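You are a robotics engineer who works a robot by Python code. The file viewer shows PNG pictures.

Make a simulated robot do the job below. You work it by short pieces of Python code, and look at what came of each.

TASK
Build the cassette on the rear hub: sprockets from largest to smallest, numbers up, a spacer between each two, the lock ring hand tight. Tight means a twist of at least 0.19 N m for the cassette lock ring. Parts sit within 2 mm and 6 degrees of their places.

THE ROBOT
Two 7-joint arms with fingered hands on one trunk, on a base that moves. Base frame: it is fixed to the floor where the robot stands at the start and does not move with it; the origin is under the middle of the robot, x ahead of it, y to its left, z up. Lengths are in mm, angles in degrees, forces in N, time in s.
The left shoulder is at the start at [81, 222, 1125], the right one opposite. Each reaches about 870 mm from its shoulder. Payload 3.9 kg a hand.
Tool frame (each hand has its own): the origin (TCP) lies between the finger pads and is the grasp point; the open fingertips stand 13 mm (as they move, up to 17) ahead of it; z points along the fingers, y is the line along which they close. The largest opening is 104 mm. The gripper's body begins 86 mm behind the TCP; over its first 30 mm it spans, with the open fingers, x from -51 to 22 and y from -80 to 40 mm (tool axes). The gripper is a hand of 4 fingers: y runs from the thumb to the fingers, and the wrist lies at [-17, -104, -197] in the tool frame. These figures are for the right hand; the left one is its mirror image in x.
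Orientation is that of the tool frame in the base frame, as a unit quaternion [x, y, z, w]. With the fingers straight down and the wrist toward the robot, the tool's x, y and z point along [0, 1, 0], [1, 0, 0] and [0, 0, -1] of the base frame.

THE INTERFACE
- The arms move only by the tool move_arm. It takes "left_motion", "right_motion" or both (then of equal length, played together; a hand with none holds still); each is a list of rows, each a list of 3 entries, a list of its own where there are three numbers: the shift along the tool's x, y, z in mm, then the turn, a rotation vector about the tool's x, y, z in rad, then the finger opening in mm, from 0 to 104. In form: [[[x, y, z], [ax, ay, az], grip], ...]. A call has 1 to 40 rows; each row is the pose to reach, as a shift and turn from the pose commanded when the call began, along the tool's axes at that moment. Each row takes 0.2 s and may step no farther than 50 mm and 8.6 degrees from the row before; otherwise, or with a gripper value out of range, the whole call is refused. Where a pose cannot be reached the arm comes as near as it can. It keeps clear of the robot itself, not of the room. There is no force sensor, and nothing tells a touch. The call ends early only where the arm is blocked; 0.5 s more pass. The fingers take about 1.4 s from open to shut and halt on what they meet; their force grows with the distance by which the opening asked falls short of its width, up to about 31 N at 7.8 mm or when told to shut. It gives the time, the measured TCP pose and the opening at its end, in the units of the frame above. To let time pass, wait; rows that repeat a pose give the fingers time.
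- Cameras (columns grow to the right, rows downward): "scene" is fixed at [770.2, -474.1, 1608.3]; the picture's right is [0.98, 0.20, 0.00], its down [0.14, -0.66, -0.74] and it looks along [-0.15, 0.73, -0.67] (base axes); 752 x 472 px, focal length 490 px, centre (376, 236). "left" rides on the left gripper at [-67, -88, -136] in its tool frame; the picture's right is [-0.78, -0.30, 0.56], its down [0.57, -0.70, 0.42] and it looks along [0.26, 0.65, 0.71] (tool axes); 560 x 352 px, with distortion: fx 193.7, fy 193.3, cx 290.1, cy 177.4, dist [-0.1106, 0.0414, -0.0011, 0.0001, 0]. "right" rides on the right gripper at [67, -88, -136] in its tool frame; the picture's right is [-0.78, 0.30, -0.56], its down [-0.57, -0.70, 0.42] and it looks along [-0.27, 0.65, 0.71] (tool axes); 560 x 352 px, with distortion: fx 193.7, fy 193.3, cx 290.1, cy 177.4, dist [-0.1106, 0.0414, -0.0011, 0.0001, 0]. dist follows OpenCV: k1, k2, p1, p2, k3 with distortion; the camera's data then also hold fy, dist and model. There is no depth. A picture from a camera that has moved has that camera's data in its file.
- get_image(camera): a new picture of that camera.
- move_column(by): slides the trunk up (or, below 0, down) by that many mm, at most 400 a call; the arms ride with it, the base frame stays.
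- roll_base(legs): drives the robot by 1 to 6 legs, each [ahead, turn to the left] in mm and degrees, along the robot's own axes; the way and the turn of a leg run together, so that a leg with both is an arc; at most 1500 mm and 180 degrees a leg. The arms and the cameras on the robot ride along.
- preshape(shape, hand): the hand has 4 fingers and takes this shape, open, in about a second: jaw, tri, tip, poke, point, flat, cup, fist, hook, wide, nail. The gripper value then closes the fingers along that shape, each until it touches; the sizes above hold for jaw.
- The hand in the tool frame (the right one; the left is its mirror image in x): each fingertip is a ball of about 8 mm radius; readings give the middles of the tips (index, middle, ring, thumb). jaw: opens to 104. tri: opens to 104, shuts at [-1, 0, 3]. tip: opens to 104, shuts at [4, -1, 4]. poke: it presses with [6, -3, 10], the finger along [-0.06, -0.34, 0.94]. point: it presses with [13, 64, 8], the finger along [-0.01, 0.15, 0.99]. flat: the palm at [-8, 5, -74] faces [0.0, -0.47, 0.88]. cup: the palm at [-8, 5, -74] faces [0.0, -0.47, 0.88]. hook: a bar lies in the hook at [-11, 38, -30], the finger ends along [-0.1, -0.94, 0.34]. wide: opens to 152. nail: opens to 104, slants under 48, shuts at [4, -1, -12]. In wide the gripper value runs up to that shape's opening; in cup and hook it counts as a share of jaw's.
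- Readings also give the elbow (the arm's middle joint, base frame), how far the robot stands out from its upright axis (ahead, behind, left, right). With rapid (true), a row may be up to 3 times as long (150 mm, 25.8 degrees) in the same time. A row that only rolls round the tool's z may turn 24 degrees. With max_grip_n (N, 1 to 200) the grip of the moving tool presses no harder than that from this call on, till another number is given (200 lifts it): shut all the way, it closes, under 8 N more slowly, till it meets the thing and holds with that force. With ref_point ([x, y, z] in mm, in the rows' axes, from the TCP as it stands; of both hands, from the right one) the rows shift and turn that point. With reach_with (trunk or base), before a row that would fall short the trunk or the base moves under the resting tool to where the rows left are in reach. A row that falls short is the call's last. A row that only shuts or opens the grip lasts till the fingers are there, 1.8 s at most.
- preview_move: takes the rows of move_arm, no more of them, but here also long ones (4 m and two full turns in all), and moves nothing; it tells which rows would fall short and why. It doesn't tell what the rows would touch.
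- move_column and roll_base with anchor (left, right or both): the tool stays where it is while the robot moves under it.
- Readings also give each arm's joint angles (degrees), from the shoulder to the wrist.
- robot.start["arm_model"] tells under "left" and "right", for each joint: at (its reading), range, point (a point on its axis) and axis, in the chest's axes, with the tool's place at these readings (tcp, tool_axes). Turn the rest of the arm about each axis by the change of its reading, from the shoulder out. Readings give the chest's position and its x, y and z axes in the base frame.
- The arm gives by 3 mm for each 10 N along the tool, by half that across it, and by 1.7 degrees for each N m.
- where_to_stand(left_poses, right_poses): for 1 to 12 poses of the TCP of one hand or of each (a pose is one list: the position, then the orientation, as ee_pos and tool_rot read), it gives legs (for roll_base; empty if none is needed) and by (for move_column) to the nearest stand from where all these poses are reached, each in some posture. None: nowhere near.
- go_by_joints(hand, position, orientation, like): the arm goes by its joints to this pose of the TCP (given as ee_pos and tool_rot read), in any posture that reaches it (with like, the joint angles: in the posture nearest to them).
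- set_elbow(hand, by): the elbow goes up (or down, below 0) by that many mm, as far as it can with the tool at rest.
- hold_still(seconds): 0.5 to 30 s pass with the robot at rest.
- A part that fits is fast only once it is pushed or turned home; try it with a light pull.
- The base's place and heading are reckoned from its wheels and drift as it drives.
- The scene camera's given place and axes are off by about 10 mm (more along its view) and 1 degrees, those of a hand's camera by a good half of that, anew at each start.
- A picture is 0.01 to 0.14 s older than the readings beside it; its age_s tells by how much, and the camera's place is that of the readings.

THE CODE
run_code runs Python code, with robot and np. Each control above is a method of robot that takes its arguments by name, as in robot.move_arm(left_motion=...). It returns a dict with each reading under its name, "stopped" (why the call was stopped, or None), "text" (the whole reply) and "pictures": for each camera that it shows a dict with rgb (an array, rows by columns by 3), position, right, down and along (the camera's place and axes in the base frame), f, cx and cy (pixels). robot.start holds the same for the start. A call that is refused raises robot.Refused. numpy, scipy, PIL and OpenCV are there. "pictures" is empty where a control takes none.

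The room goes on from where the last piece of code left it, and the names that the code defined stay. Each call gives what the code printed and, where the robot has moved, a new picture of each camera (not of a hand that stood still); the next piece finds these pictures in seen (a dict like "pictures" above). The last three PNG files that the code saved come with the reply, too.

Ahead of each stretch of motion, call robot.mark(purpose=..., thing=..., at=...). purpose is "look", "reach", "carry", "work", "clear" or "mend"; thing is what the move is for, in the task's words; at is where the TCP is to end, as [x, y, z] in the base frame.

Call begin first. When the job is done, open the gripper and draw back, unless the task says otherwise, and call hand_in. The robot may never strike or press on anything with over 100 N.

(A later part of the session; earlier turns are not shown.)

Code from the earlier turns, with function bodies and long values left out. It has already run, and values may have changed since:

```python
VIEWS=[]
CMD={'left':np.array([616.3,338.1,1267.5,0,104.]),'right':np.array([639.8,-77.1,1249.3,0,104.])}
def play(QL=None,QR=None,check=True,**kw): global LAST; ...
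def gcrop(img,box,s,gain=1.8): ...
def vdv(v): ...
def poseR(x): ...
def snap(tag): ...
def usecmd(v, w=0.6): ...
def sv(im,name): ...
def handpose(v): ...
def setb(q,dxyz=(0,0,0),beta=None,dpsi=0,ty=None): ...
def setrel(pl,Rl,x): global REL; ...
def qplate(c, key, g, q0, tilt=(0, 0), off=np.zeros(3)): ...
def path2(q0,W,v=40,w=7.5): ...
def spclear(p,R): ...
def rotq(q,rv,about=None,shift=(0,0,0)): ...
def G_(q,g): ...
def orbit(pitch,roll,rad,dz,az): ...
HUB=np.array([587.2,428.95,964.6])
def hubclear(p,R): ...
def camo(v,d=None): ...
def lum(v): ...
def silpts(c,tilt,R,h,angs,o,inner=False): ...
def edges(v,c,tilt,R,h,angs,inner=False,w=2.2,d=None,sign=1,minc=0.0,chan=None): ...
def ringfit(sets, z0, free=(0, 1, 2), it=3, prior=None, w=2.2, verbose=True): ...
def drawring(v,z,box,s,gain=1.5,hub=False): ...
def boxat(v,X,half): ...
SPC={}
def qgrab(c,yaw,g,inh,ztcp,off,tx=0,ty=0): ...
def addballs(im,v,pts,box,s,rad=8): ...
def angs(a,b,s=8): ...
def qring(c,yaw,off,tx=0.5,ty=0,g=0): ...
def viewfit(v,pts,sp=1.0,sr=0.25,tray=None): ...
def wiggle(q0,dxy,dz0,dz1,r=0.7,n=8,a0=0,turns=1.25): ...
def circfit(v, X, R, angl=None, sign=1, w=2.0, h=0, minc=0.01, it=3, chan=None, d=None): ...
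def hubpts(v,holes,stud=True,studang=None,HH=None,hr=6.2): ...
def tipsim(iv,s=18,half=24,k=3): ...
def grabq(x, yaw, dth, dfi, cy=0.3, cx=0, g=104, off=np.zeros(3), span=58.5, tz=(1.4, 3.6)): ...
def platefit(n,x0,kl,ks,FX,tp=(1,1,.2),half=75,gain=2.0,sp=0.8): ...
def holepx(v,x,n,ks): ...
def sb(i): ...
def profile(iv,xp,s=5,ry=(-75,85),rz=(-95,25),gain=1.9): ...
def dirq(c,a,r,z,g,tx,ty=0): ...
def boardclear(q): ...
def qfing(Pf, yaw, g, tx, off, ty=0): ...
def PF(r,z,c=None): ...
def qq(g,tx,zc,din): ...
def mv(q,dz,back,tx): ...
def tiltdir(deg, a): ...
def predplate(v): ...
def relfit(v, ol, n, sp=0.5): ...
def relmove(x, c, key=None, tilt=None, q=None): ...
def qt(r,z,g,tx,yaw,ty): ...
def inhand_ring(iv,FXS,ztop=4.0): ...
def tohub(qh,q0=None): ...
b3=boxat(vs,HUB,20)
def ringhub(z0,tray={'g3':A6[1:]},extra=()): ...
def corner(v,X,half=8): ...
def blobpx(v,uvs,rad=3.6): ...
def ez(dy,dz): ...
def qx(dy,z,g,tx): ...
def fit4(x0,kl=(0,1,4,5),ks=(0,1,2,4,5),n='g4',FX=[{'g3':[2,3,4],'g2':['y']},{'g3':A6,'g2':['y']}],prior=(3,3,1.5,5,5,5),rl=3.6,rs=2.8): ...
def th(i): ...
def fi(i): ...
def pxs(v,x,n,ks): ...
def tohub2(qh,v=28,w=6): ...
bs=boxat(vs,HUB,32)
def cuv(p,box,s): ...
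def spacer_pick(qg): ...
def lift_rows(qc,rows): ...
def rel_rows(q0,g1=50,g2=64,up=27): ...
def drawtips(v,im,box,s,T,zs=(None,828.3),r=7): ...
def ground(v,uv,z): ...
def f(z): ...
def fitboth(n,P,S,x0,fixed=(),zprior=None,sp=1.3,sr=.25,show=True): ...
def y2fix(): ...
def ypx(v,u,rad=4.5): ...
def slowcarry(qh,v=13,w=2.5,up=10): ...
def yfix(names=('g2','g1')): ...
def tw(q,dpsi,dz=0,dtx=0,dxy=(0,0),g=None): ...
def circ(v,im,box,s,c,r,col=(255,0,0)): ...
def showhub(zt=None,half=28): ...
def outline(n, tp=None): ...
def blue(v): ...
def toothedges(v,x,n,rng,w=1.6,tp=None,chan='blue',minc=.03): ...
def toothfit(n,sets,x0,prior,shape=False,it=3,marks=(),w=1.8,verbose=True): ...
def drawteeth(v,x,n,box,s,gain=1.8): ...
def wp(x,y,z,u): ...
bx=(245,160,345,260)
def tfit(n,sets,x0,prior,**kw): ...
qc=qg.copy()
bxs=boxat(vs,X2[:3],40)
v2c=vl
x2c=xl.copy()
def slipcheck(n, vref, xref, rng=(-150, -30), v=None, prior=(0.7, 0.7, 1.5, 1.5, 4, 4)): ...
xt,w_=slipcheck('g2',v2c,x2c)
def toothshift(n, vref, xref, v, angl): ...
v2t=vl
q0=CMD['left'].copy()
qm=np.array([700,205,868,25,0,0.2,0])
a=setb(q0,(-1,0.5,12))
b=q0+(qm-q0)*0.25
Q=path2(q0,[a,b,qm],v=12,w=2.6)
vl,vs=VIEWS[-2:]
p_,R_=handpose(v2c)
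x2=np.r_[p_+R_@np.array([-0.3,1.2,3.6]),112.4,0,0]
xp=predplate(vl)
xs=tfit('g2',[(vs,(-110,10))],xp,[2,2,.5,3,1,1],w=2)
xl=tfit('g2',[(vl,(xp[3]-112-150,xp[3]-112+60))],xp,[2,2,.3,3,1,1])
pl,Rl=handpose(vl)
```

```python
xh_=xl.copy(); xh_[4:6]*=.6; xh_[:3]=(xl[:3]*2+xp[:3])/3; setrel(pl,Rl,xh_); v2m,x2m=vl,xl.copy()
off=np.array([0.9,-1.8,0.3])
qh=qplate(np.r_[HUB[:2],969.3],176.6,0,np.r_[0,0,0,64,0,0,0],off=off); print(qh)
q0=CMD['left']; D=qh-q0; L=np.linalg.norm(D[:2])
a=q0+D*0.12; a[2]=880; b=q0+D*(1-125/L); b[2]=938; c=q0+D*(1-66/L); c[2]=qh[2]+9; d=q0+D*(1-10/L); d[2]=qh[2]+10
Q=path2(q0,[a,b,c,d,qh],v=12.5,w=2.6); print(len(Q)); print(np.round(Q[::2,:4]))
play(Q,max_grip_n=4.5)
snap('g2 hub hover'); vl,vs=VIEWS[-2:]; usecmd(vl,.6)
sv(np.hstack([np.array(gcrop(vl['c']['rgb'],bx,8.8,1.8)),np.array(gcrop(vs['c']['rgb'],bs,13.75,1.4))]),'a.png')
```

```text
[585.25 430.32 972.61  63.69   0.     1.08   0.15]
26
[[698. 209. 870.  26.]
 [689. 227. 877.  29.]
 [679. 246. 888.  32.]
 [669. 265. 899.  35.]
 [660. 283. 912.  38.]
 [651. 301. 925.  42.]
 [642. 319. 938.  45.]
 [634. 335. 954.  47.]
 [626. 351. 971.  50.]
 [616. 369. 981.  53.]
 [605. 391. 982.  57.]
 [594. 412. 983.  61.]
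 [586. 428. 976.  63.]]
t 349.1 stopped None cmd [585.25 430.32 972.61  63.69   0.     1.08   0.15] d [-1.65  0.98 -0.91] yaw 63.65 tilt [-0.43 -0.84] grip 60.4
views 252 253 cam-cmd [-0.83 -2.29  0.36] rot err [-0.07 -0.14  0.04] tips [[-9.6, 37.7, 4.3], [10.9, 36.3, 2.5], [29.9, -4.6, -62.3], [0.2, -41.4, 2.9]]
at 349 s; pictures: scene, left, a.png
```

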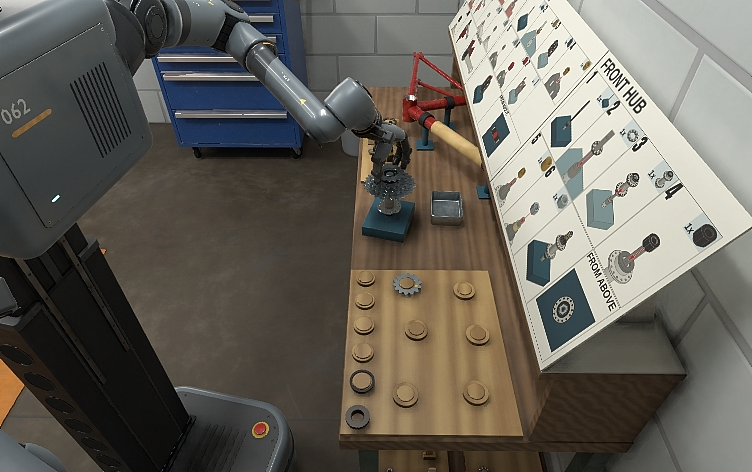

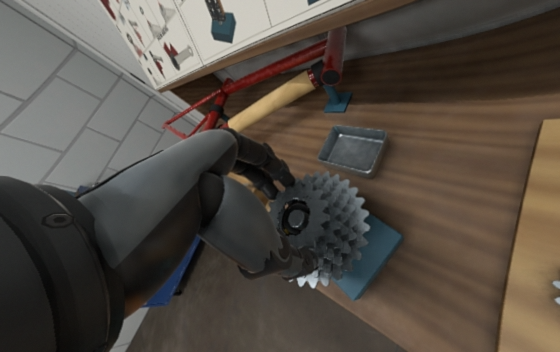

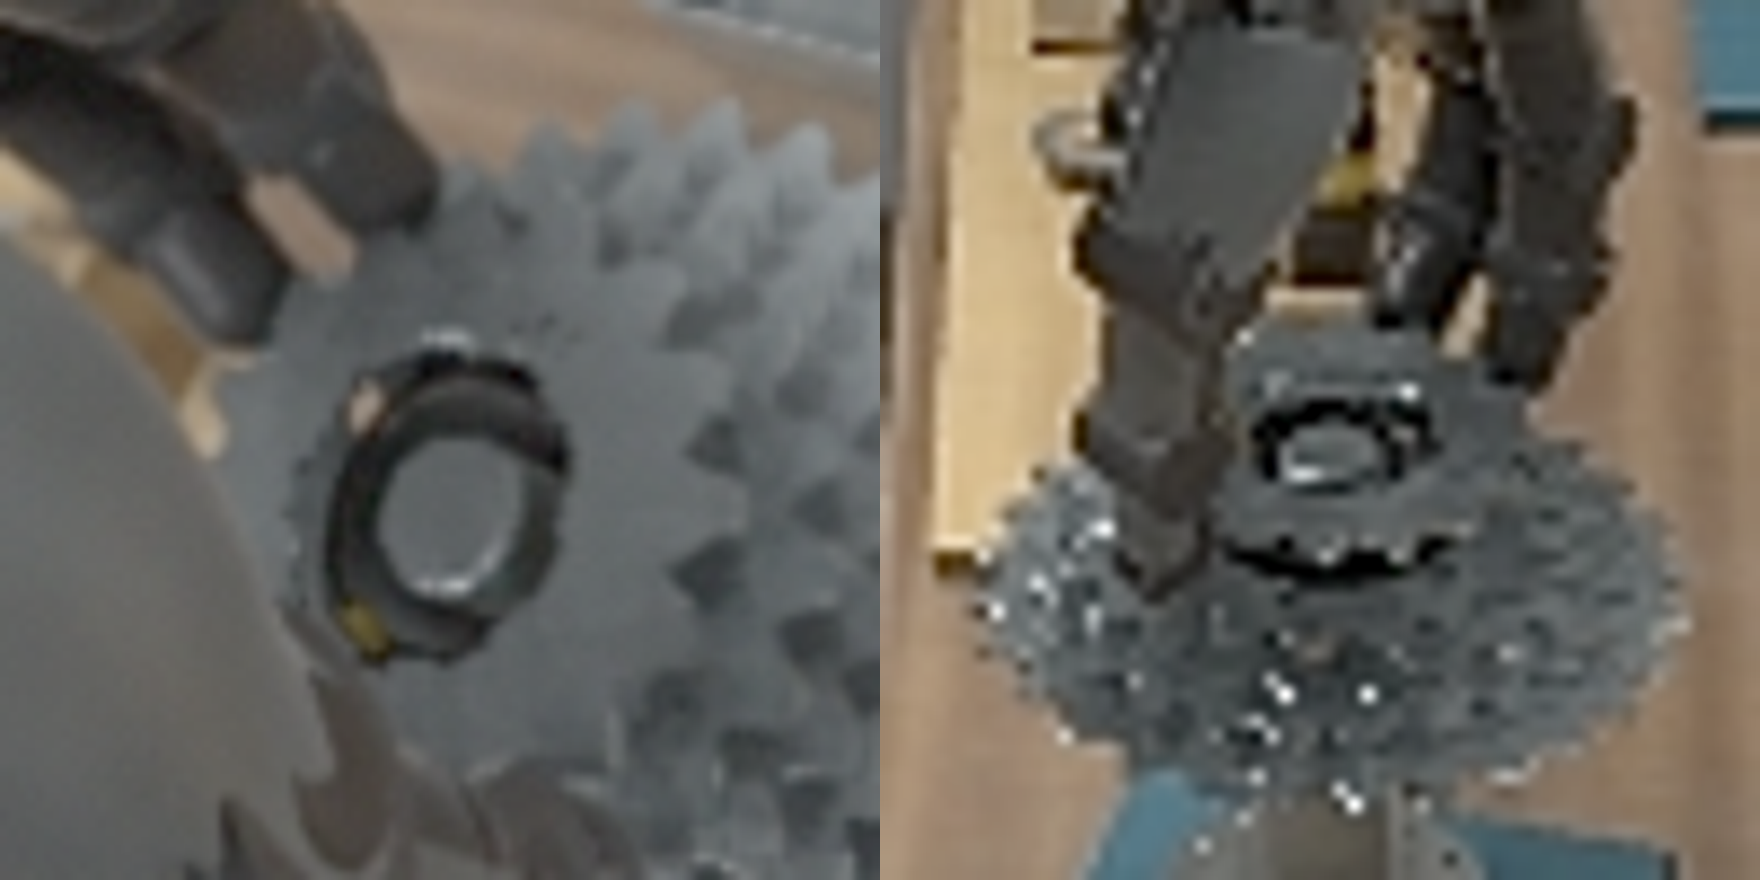

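```python
vl.pop('d',None); viewfit(vl,[(HUB,cuv((450,513),bx,8.8),.15)],sp=1.6,sr=.3)
uv,zc,n=circfit(vl,HUB,8.5,sign=-1,w=1.6); print(uv,zc,n,cuv((450,513),bx,8.8))
vl.pop('d',None); viewfit(vl,[(HUB,uv,.15)],sp=1.6,sr=.3)
xp=predplate(vl); pl,Rl=handpose(vl); print(xp,'offset',xp[:3]-HUB,'true-cmd',pl-CMD['left'][:3])
xl=tfit('g2',[(vl,(xp[3]-112-125,xp[3]-112-50),1.0)],xp,[1,1,.3,1,1,1]); print(xl[:3]-HUB)
im=drawteeth(vl,xp,'g2',bx,8.8,1.8); im2=drawteeth(vs,xp,'g2',bs,13.75,1.4)
for v,i_,b_,s_ in ((vl,im,bx,8.8),(vs,im2,bs,13.75)):
    for r_ in (8.5,16.2): circ(v,i_,b_,s_,HUB,r_,(0,255,0))
sv(np.hstack([im,im2]),'a.png')
```

```text
view err [ 1.06 -1.08  0.19  0.11  0.11 -0.03] res [ 0.1 -0.1]
[295.59 217.86] [587.12 428.96   8.39] 24 [295.64 217.8 ]
view err [ 1.1  -1.12  0.19  0.12  0.11 -0.03] res [ 0.1 -0.1]
[587.13 430.16 968.15 176.47  -0.03  -0.29] offset [-0.07  1.21  3.55] true-cmd [ 0.82 -0.59 -0.85]
teeth [587.13 430.16 967.25 176.47  -0.03  -0.29] sd [1.  1.  0.3 1.  1.  1. ] n [0] rms 0.0 
[-0.07  1.21  3.55]
at 349 s; pictures: a.png
```

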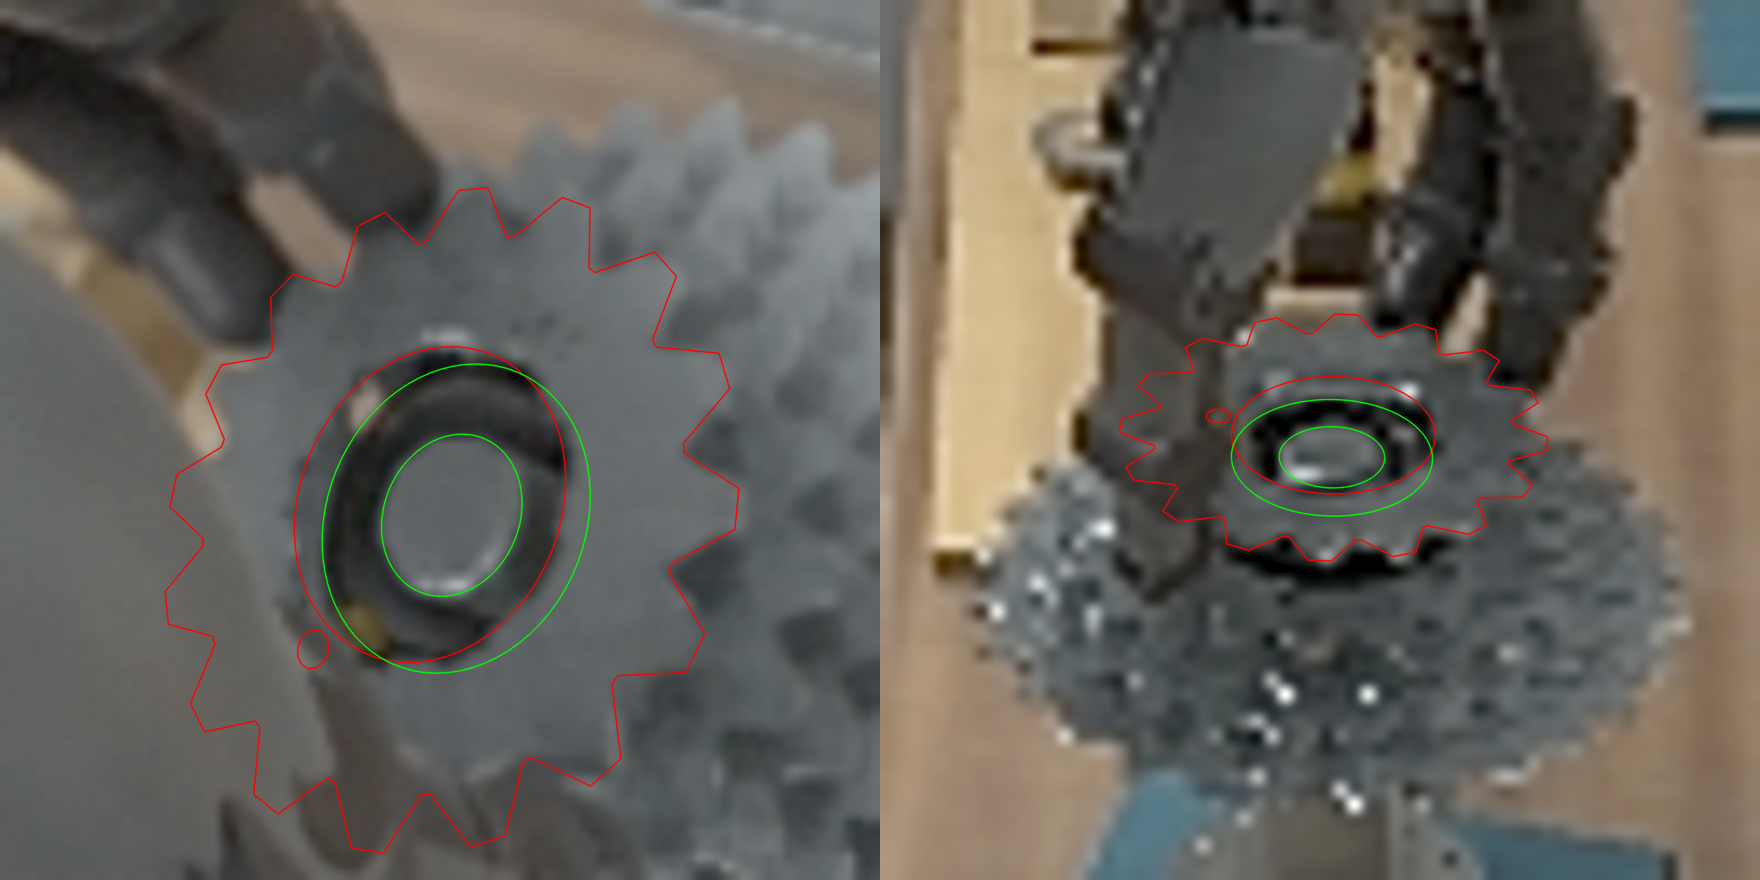

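```python
Q=wiggle(CMD['left'],(-0.2,-0.7),-2.2,-4.7,r=.6,n=7,turns=1.2,a0=-90)
Q[2:,3]+=np.array([0,.5,.9,.3,-.6,-.6,0])
play(Q,max_grip_n=4.5)
snap('g2 on'); vl,vs=VIEWS[-2:]; usecmd(vl,.6)
def hubview(n,guess=None):
    vl.pop('d',None)
    if guess is not None: viewfit(vl,[(HUB,guess,.15)],sp=1.6,sr=.3)
    uv,zc,k=circfit(vl,HUB,8.5,sign=-1,w=2.6); vl.pop('d',None); viewfit(vl,[(HUB,uv,.15)],sp=1.6,sr=.3)
    xp=predplate(vl); pl,Rl=handpose(vl); print(uv,k,xp,'offset',xp[:3]-HUB,'true-cmd',pl-CMD['left'][:3])
    im=drawteeth(vl,xp,n,bx,8.8,1.8); im2=drawteeth(vs,xp,n,bs,13.75,1.4)
    for v,i_,b_,s_ in ((vl,im,bx,8.8),(vs,im2,bs,13.75)):
        for r_ in (8.5,): circ(v,i_,b_,s_,HUB,r_,(0,255,0))
    sv(np.hstack([im,im2]),'b.png')
    b2=boxat(vl,HUB,26); sv(np.hstack([np.array(gcrop(vl['c']['rgb'],b2,16,2.2))[:832],np.array(gcrop(vs['c']['rgb'],b3,21,1.6))[:832]]),'a.png'); return xp
xp=hubview('g2')
```

```text
t 351.2 stopped None cmd [585.05 429.62 967.91  63.69   0.     1.08   0.15] d [ 0.35  0.68 -0.31] yaw 63.65 tilt [-0.43 -0.84] grip 60.3
views 254 255 cam-cmd [-1.19 -0.17  0.96] rot err [-0.08 -0.07  0.08] tips [[-9.9, 36.9, 4.5], [10.9, 36.3, 2.5], [29.9, -4.6, -62.3], [0.2, -41.4, 2.9]]
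view err [ 1.37 -1.38  0.24  0.14  0.13 -0.03] res [ 0.1 -0.1]
[292.23 216.95] 24 [587.72 429.78 963.59 176.41   0.01  -0.25] offset [ 0.52  0.83 -1.01] true-cmd [ 1.61 -0.27 -0.71]
at 351 s; pictures: scene, left, b.png, a.png
```

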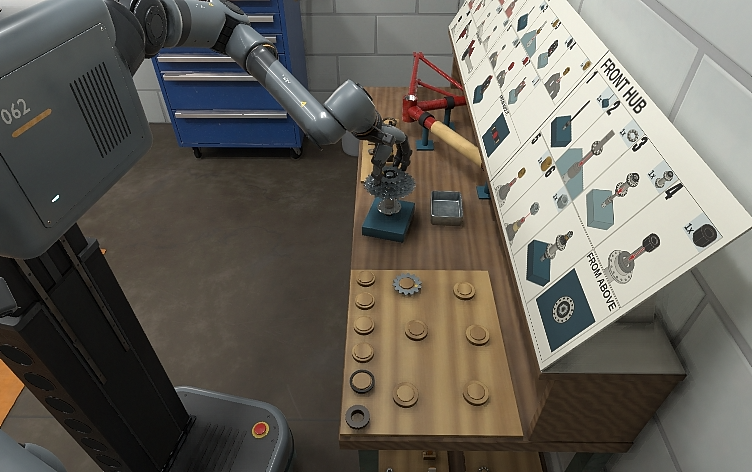

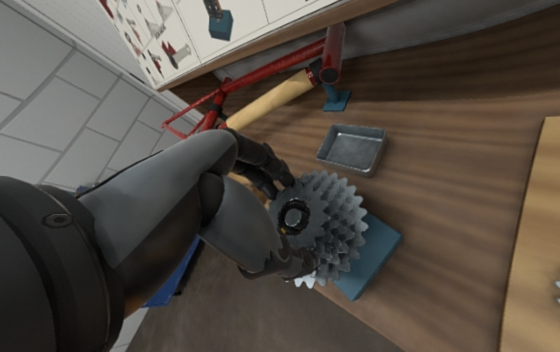

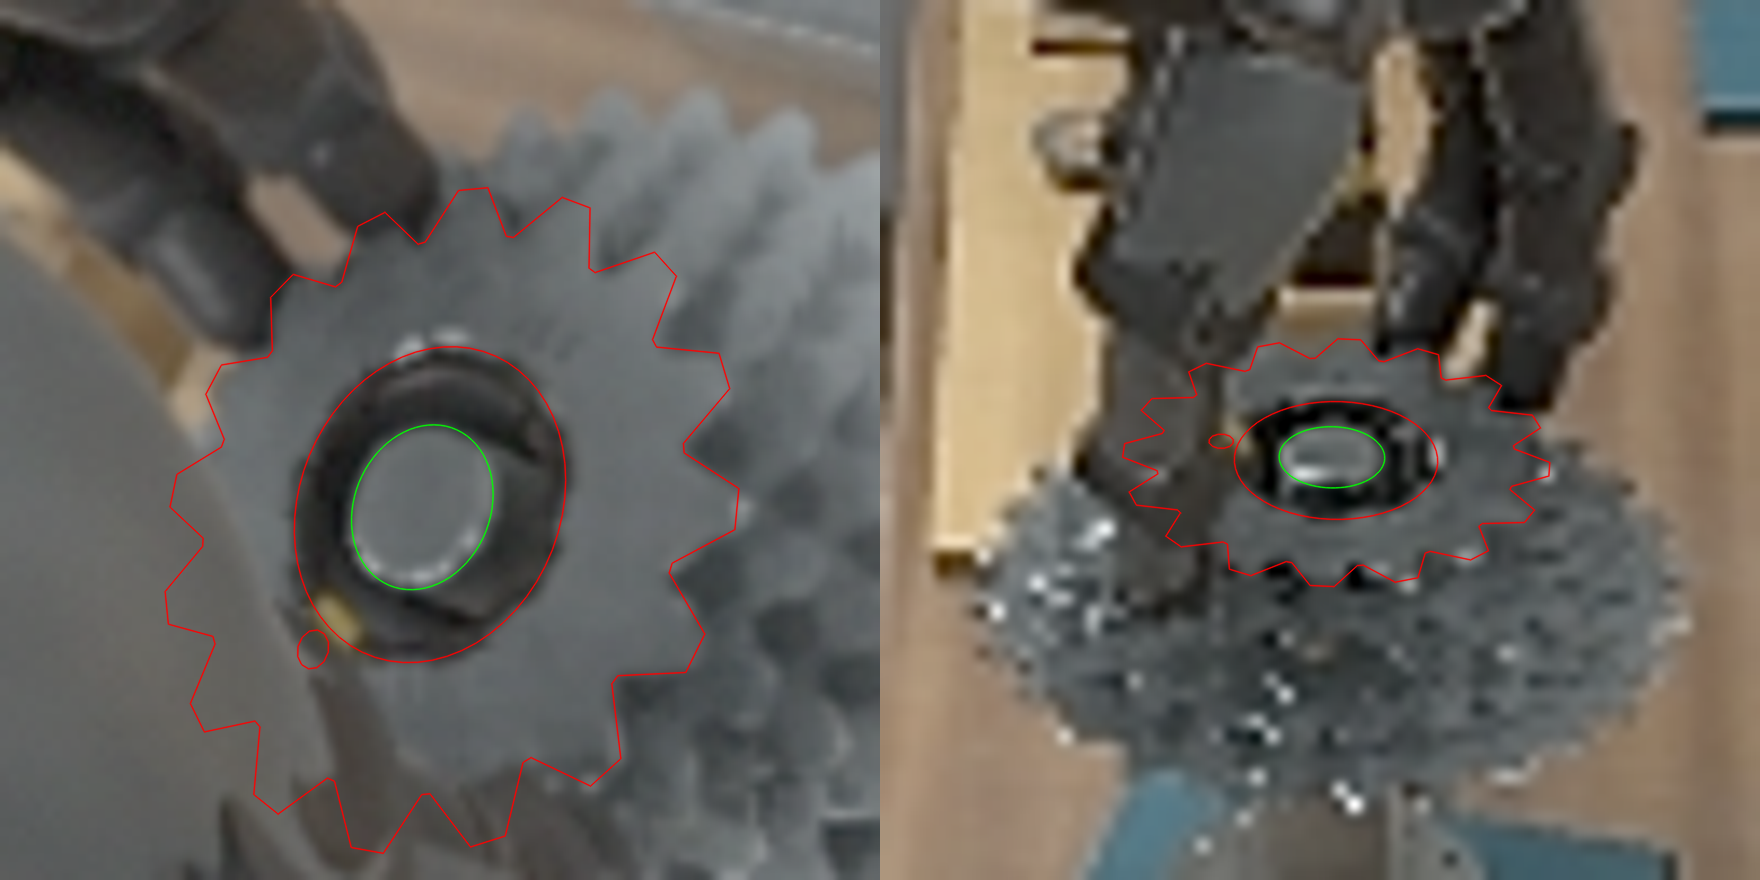

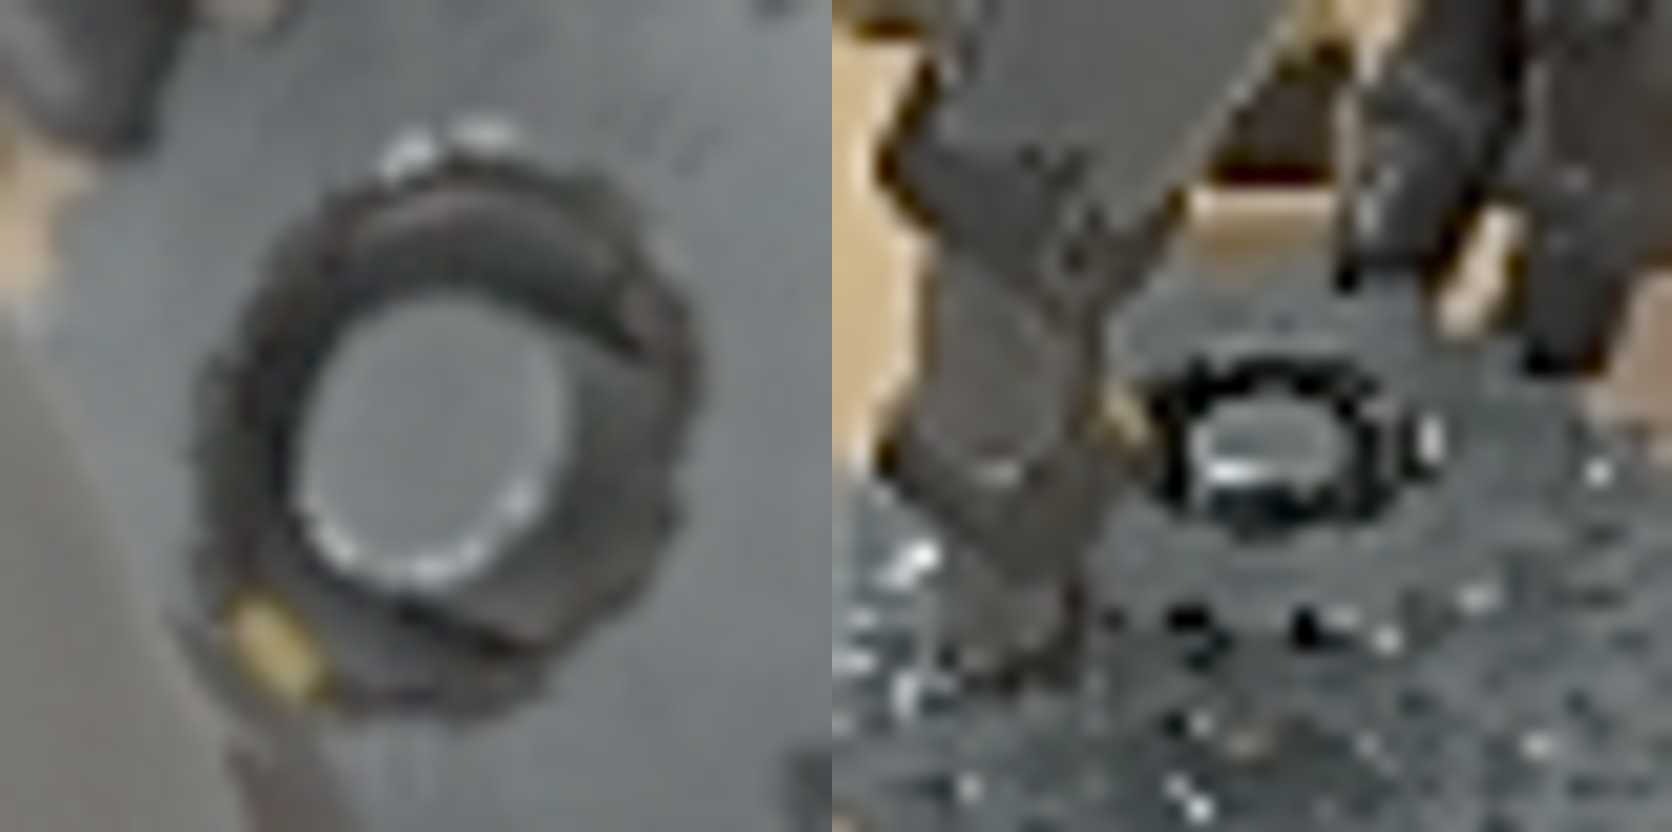

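```python
q0=CMD['left'].copy(); uv0=circfit(vl,HUB,8.5,sign=-1,w=2.6)[0]
Q=np.array([tw(q0,.5,-.4,dxy=(-.3,0)),tw(q0,.9,-.8,dxy=(-.3,0)),tw(q0,-.7,-1.1,dxy=(-.3,0)),tw(q0,0,-1.4,dxy=(-.3,0))])
play(Q,max_grip_n=4.5)
snap('g2 on2'); vl,vs=VIEWS[-2:]; usecmd(vl,.6)
xp=hubview('g2'); print(circfit(vl,HUB,8.5,sign=-1,w=2.6)[0]-uv0)
```

```text
t 352.0 stopped None cmd [584.75 429.62 966.51  63.69   0.     1.08   0.15] d [0.25 0.38 1.49] yaw 63.40 tilt [-0.55 -0.81] grip 60.3
views 256 257 cam-cmd [-0.21  0.51  0.88] rot err [-0.03 -0.07  0.3 ] tips [[-9.9, 36.9, 4.5], [10.9, 36.3, 2.5], [29.9, -4.6, -62.3], [0.2, -41.4, 2.9]]
view err [ 1.01 -1.44  0.25  0.14  0.1  -0.02] res [ 0.  -0.1]
[292.23 216.65] 24 [587.4  430.16 962.81 176.2   -0.01  -0.22] offset [ 0.2   1.21 -1.79] true-cmd [ 1.58  0.12 -0.1 ]
[-0.01 -0.28]
at 352 s; pictures: scene, b.png, a.png
```

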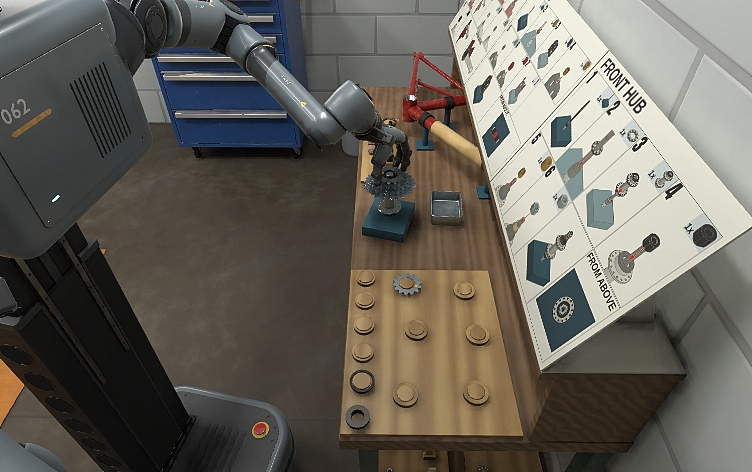

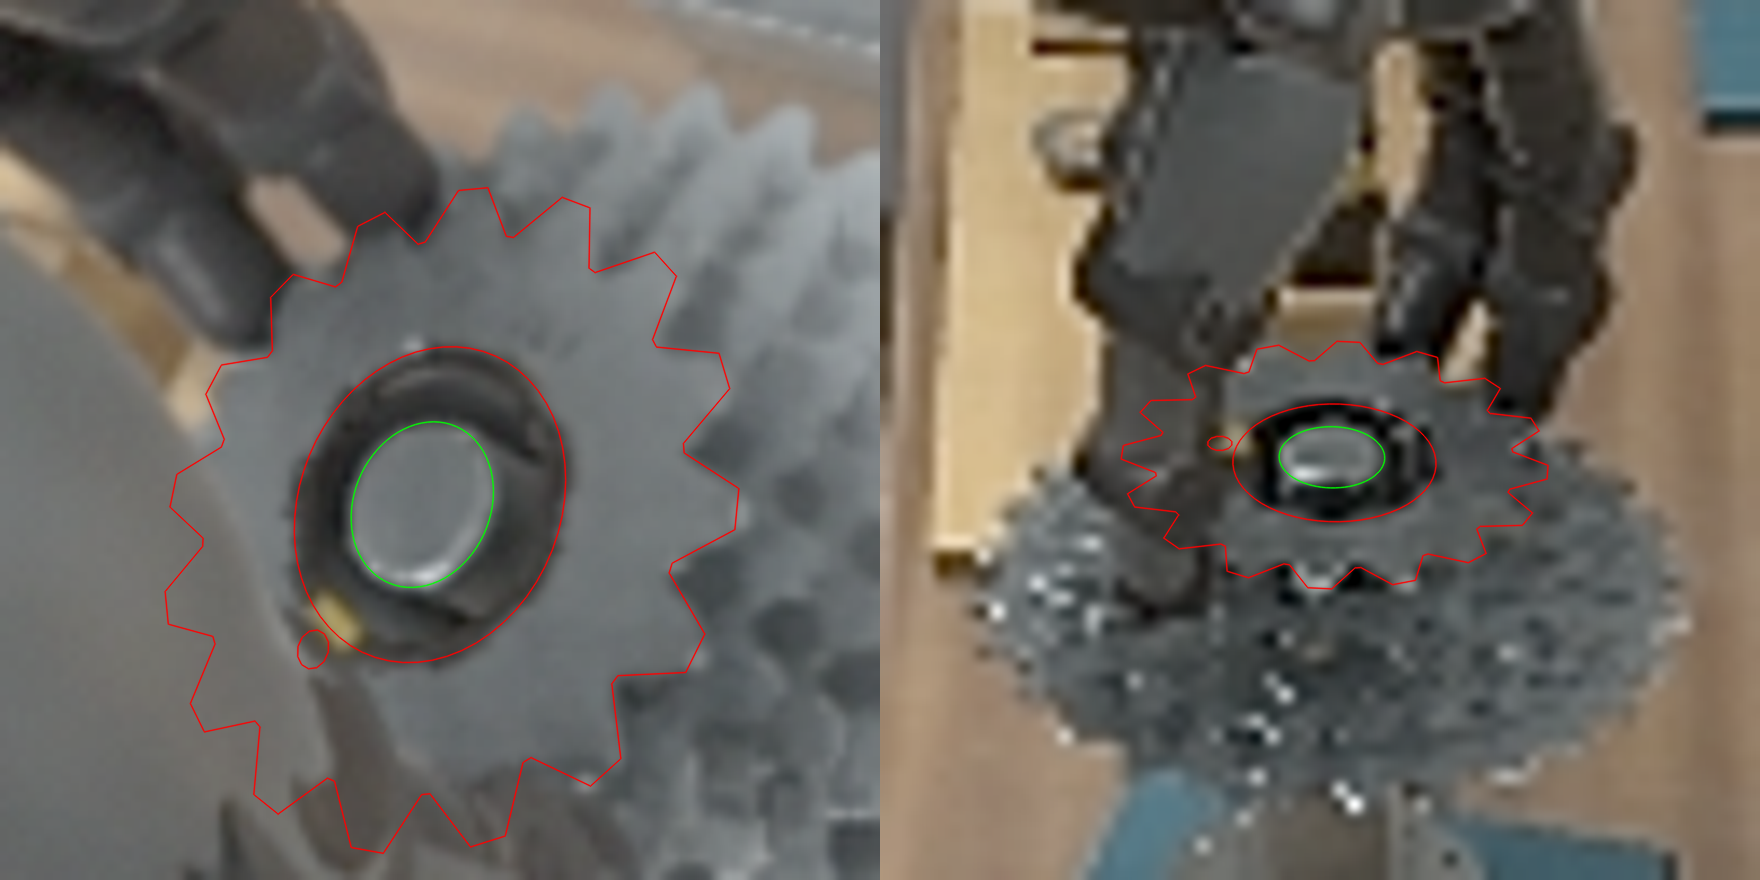

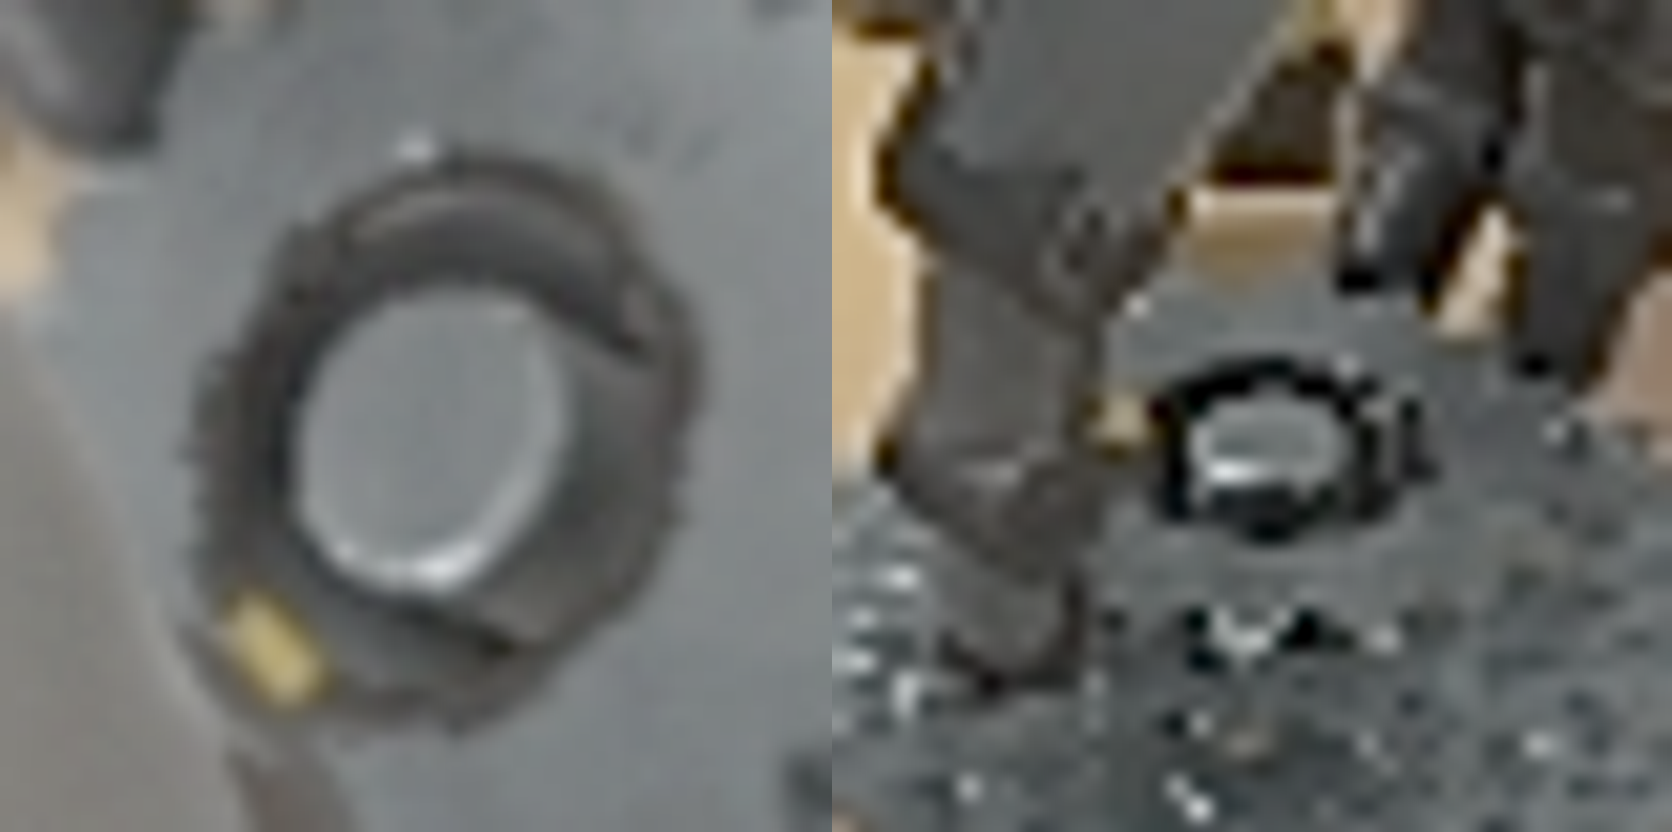

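```python
q0=CMD['left'].copy()
robot.mark(purpose='clear',thing='fifth sprocket',at=[float(q0[0]),float(q0[1]),992.0])
play(np.array([tw(q0,0,.4,g=68),tw(q0,0,1.2,g=72)]),max_grip_n=4.5)
snap('g2 open'); vl,vs=VIEWS[-2:]; usecmd(vl,.6)
xp=hubview('g2')
```

```text
t 353.4 stopped None cmd [584.75 429.62 967.71  63.69  72.     1.08   0.15] d [ 0.45 -0.42  0.69] yaw 63.51 tilt [-0.43 -0.84] grip 70.4
views 258 259 cam-cmd [-0.42 -1.16  0.85] rot err [-0.02 -0.08  0.24] tips [[-10.4, 43.2, 4.5], [10.7, 42.6, 4.8], [30.3, -7.1, -53.9], [0.5, -46.0, 2.9]]
view err [ 1.58 -1.53  0.26  0.15  0.14 -0.03] res [ 0.1 -0.1]
[291.71 216.79] 24 [587.9  429.28 963.48 176.24  -0.06  -0.26] offset [ 0.7   0.33 -1.12] true-cmd [ 2.08 -0.76 -0.62]
at 353 s; pictures: scene, left, b.png, a.png
```

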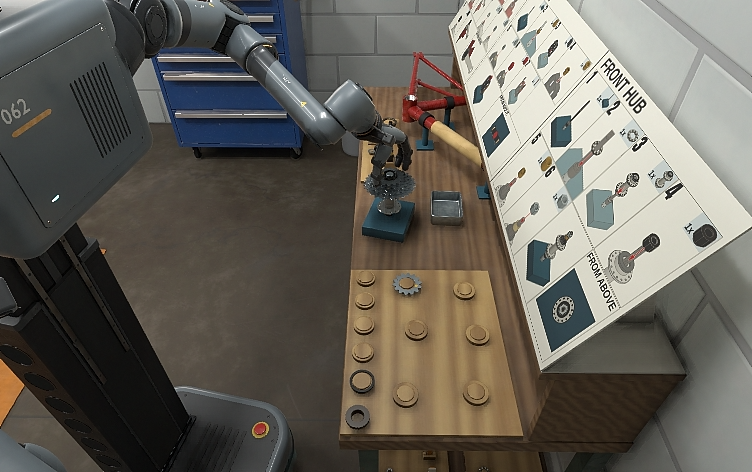

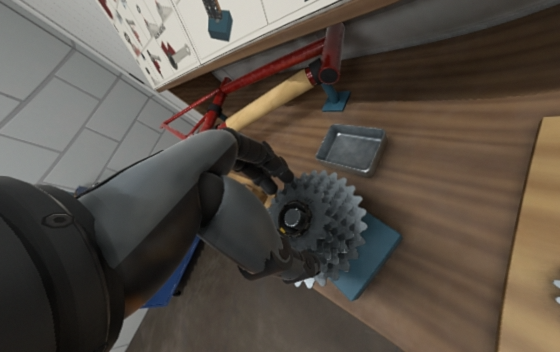

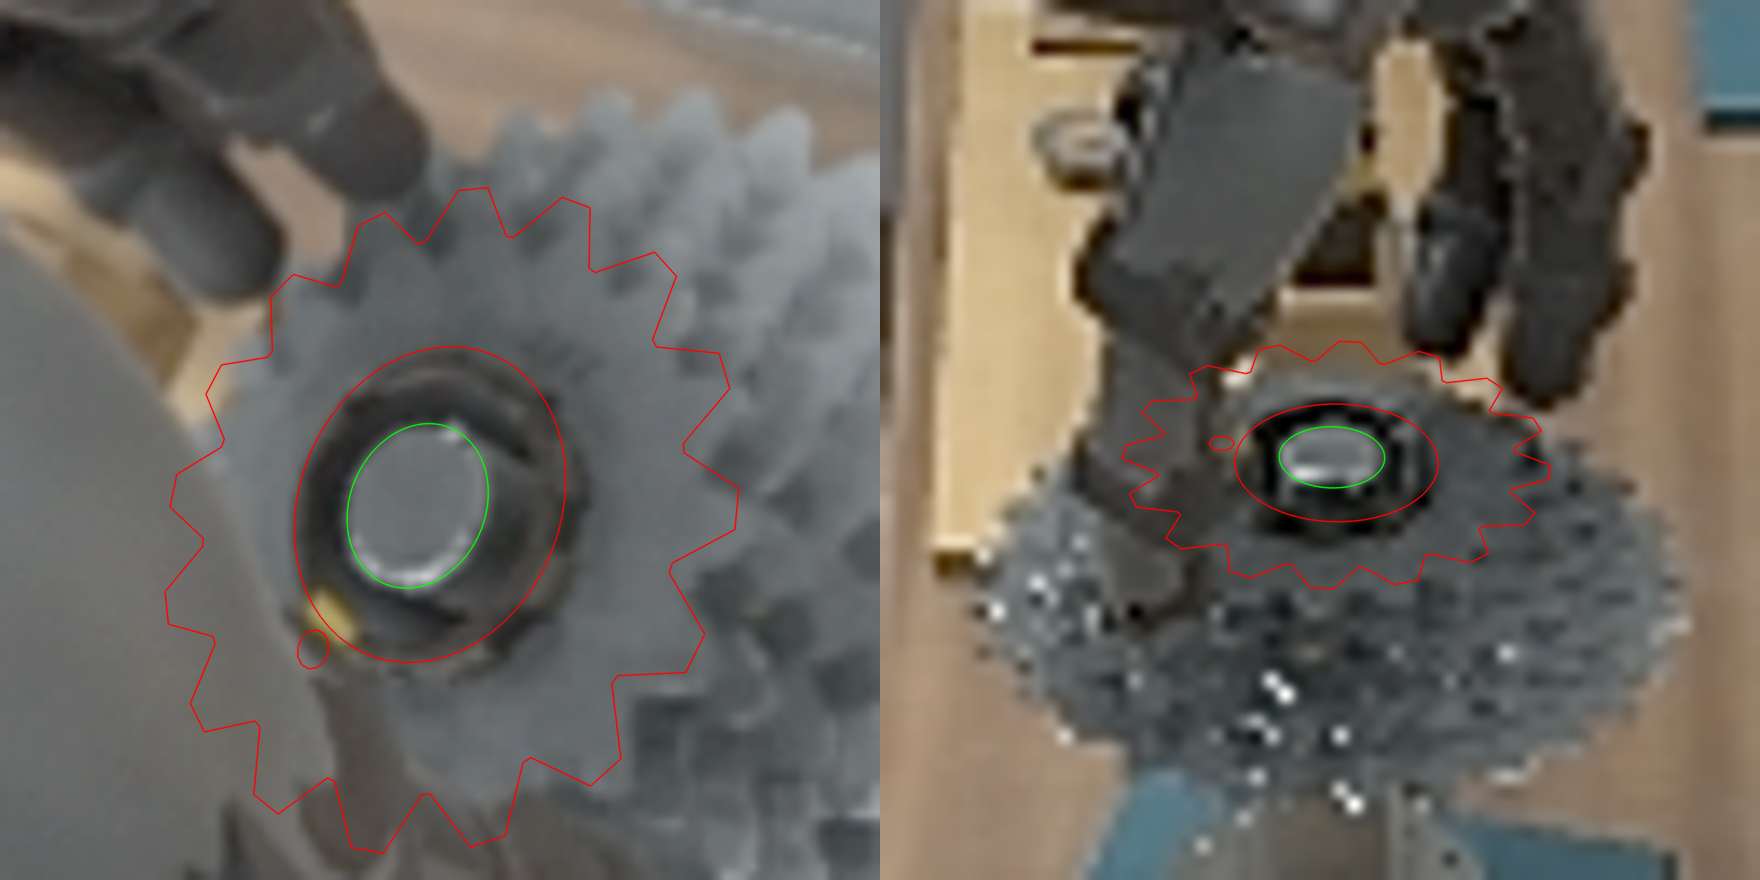

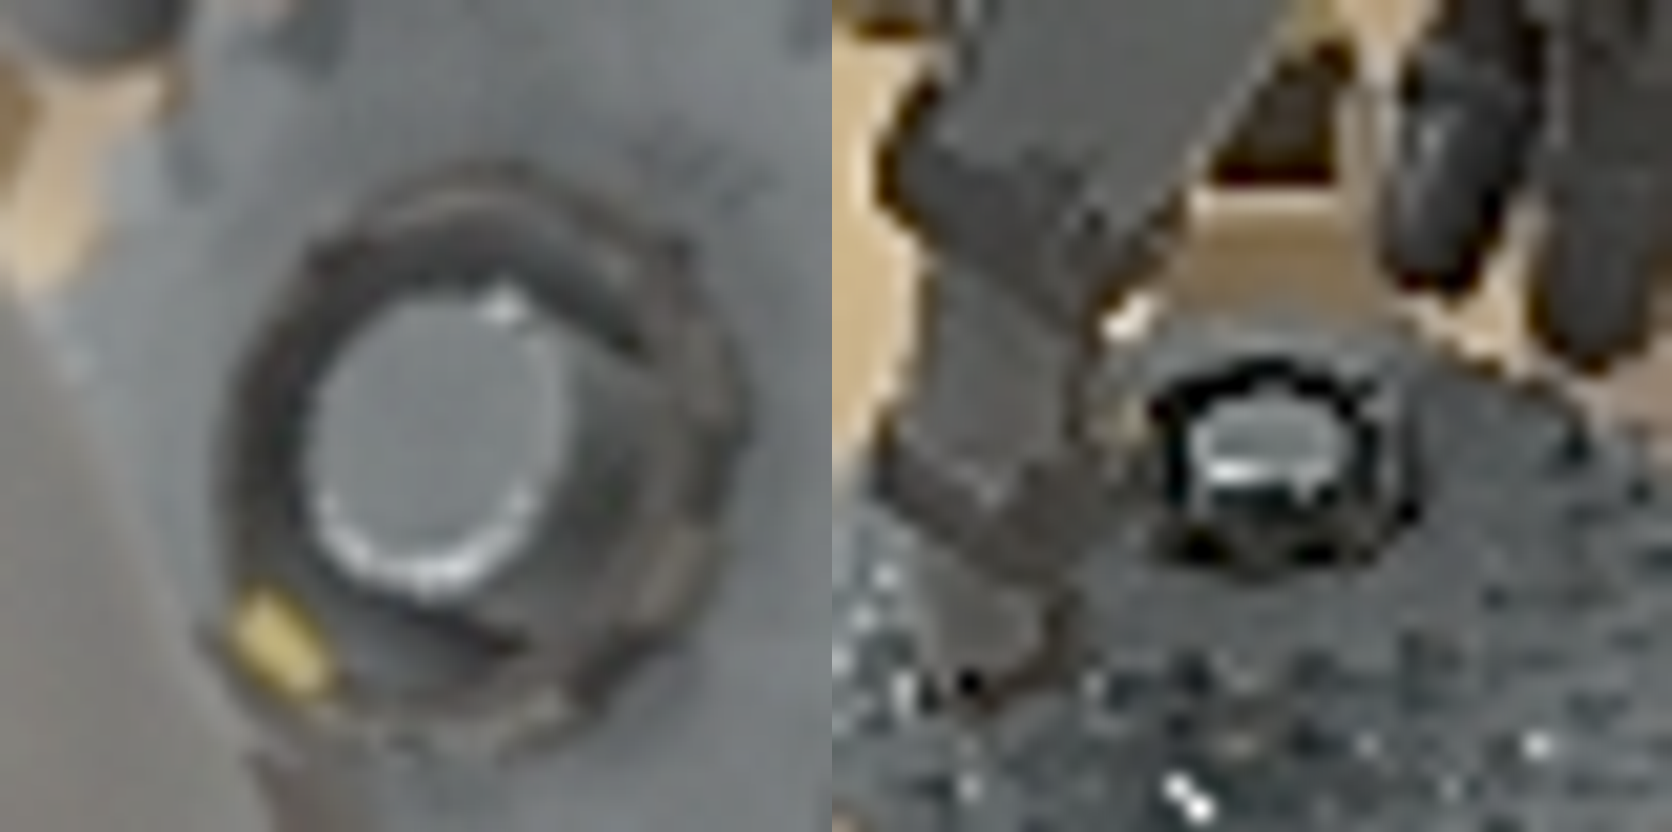

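```python
q0=CMD['left'].copy()
play(np.array([tw(q0,0,5),tw(q0,-2,15,dxy=(0,-1)),tw(q0,-5,25,dxy=(1,-4))]),max_grip_n=5)
snap('g2 released'); vl,vs=VIEWS[-2:]; usecmd(vl,.6); v2r=(vl,vs)
qg=np.array([629.4,-10.0,842.5,-15,58,0.3,0]); qh=setb(qg,(0,0,13))
q0=CMD['left']; D=qh-q0
a=q0+D*0.2; a[2]=987; b=q0+D*0.6; b[2]=932; c=q0+D*0.965; c[2]=qh[2]+20
Q=path2(q0,[a,b,c,qh]); print(len(Q),min(boardclear(q) for q in Q))
robot.mark(purpose='reach',thing='fifth spacer',at=[float(v) for v in qg[:3]])
play(Q)
snap('sp5 hover'); vl,vs=VIEWS[-2:]; usecmd(vl,.6)
S=SPC[5].copy(); S[:3]=(628,-9.5,838.4)
zs_=ringfit([(vs,angs(180,360),False),(vs,angs(0,360),True)],S,free=(0,1))
zl_=ringfit([(vl,angs(-140,100),False),(vl,angs(-10,110),True)],S,free=(0,1),w=3)
pl,Rl=handpose(vl); print('in hand',Rl.T@(zl_[:3]-pl))
sv(np.hstack([drawring(vl,zl_,boxat(vl,zl_[:3],40),10),drawring(vs,zs_,boxat(vs,zs_[:3],25),16)]),'a.png')
v=v2r[0]; uv=circfit(v,HUB,8.5,sign=-1,w=2.8)[0]; viewfit(v,[(HUB,uv,.15)],sp=1.6,sr=.3)
X2H=np.r_[HUB[:2],959.5,176.5,0,0]; b2=boxat(v,HUB,42)
sv(np.hstack([np.array(gcrop(v['c']['rgb'],b2,10,1.8)),drawteeth(v,X2H,'g2',b2,10,1.8)]),'b.png')
```

```text
t 354.4 stopped None cmd [585.75 425.62 992.71  58.69  72.     1.08   0.15] d [ 0.65 -1.32 -0.01] yaw 58.79 tilt [-0.61 -0.9 ] grip 70.3
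views 260 261 cam-cmd [ 0.81 -2.18  1.13] rot err [-0.04 -0.23 -0.25] tips [[-10.4, 43.2, 4.5], [10.7, 42.6, 4.8], [30.3, -7.1, -53.9], [0.5, -46.0, 2.9]]
14 152
t 357.7 stopped None cmd [629.4 -10.  855.5 -15.   58.    0.3   0. ] d [-1.2 -2.2  1.2] yaw -15.11 tilt [-0.16  0.02] grip 57.4
views 262 263 cam-cmd [-1.98 -2.29  2.13] rot err [-0.2   0.06  0.08] tips [[-9.8, 36.8, 3.7], [10.8, 37.0, 4.0], [30.3, -7.1, -53.9], [0.3, -38.9, 3.7]]
ring [628.31  -9.31 838.4    0.     0.    21.91   3.    17.7 ] sd [0.12 0.14] n [23, 35] rms px 0.46
ring [627.93  -8.85 838.4    0.     0.    21.91   3.    17.7 ] sd [0.09 0.09] n [26, 14] rms px 0.27
in hand [ 2.11 -0.66 17.41]
view err [ 1.38 -1.18  0.18  0.14  0.15 -0.04] res [ 0.1 -0.1]
at 358 s; pictures: scene, left, a.png, b.png
```

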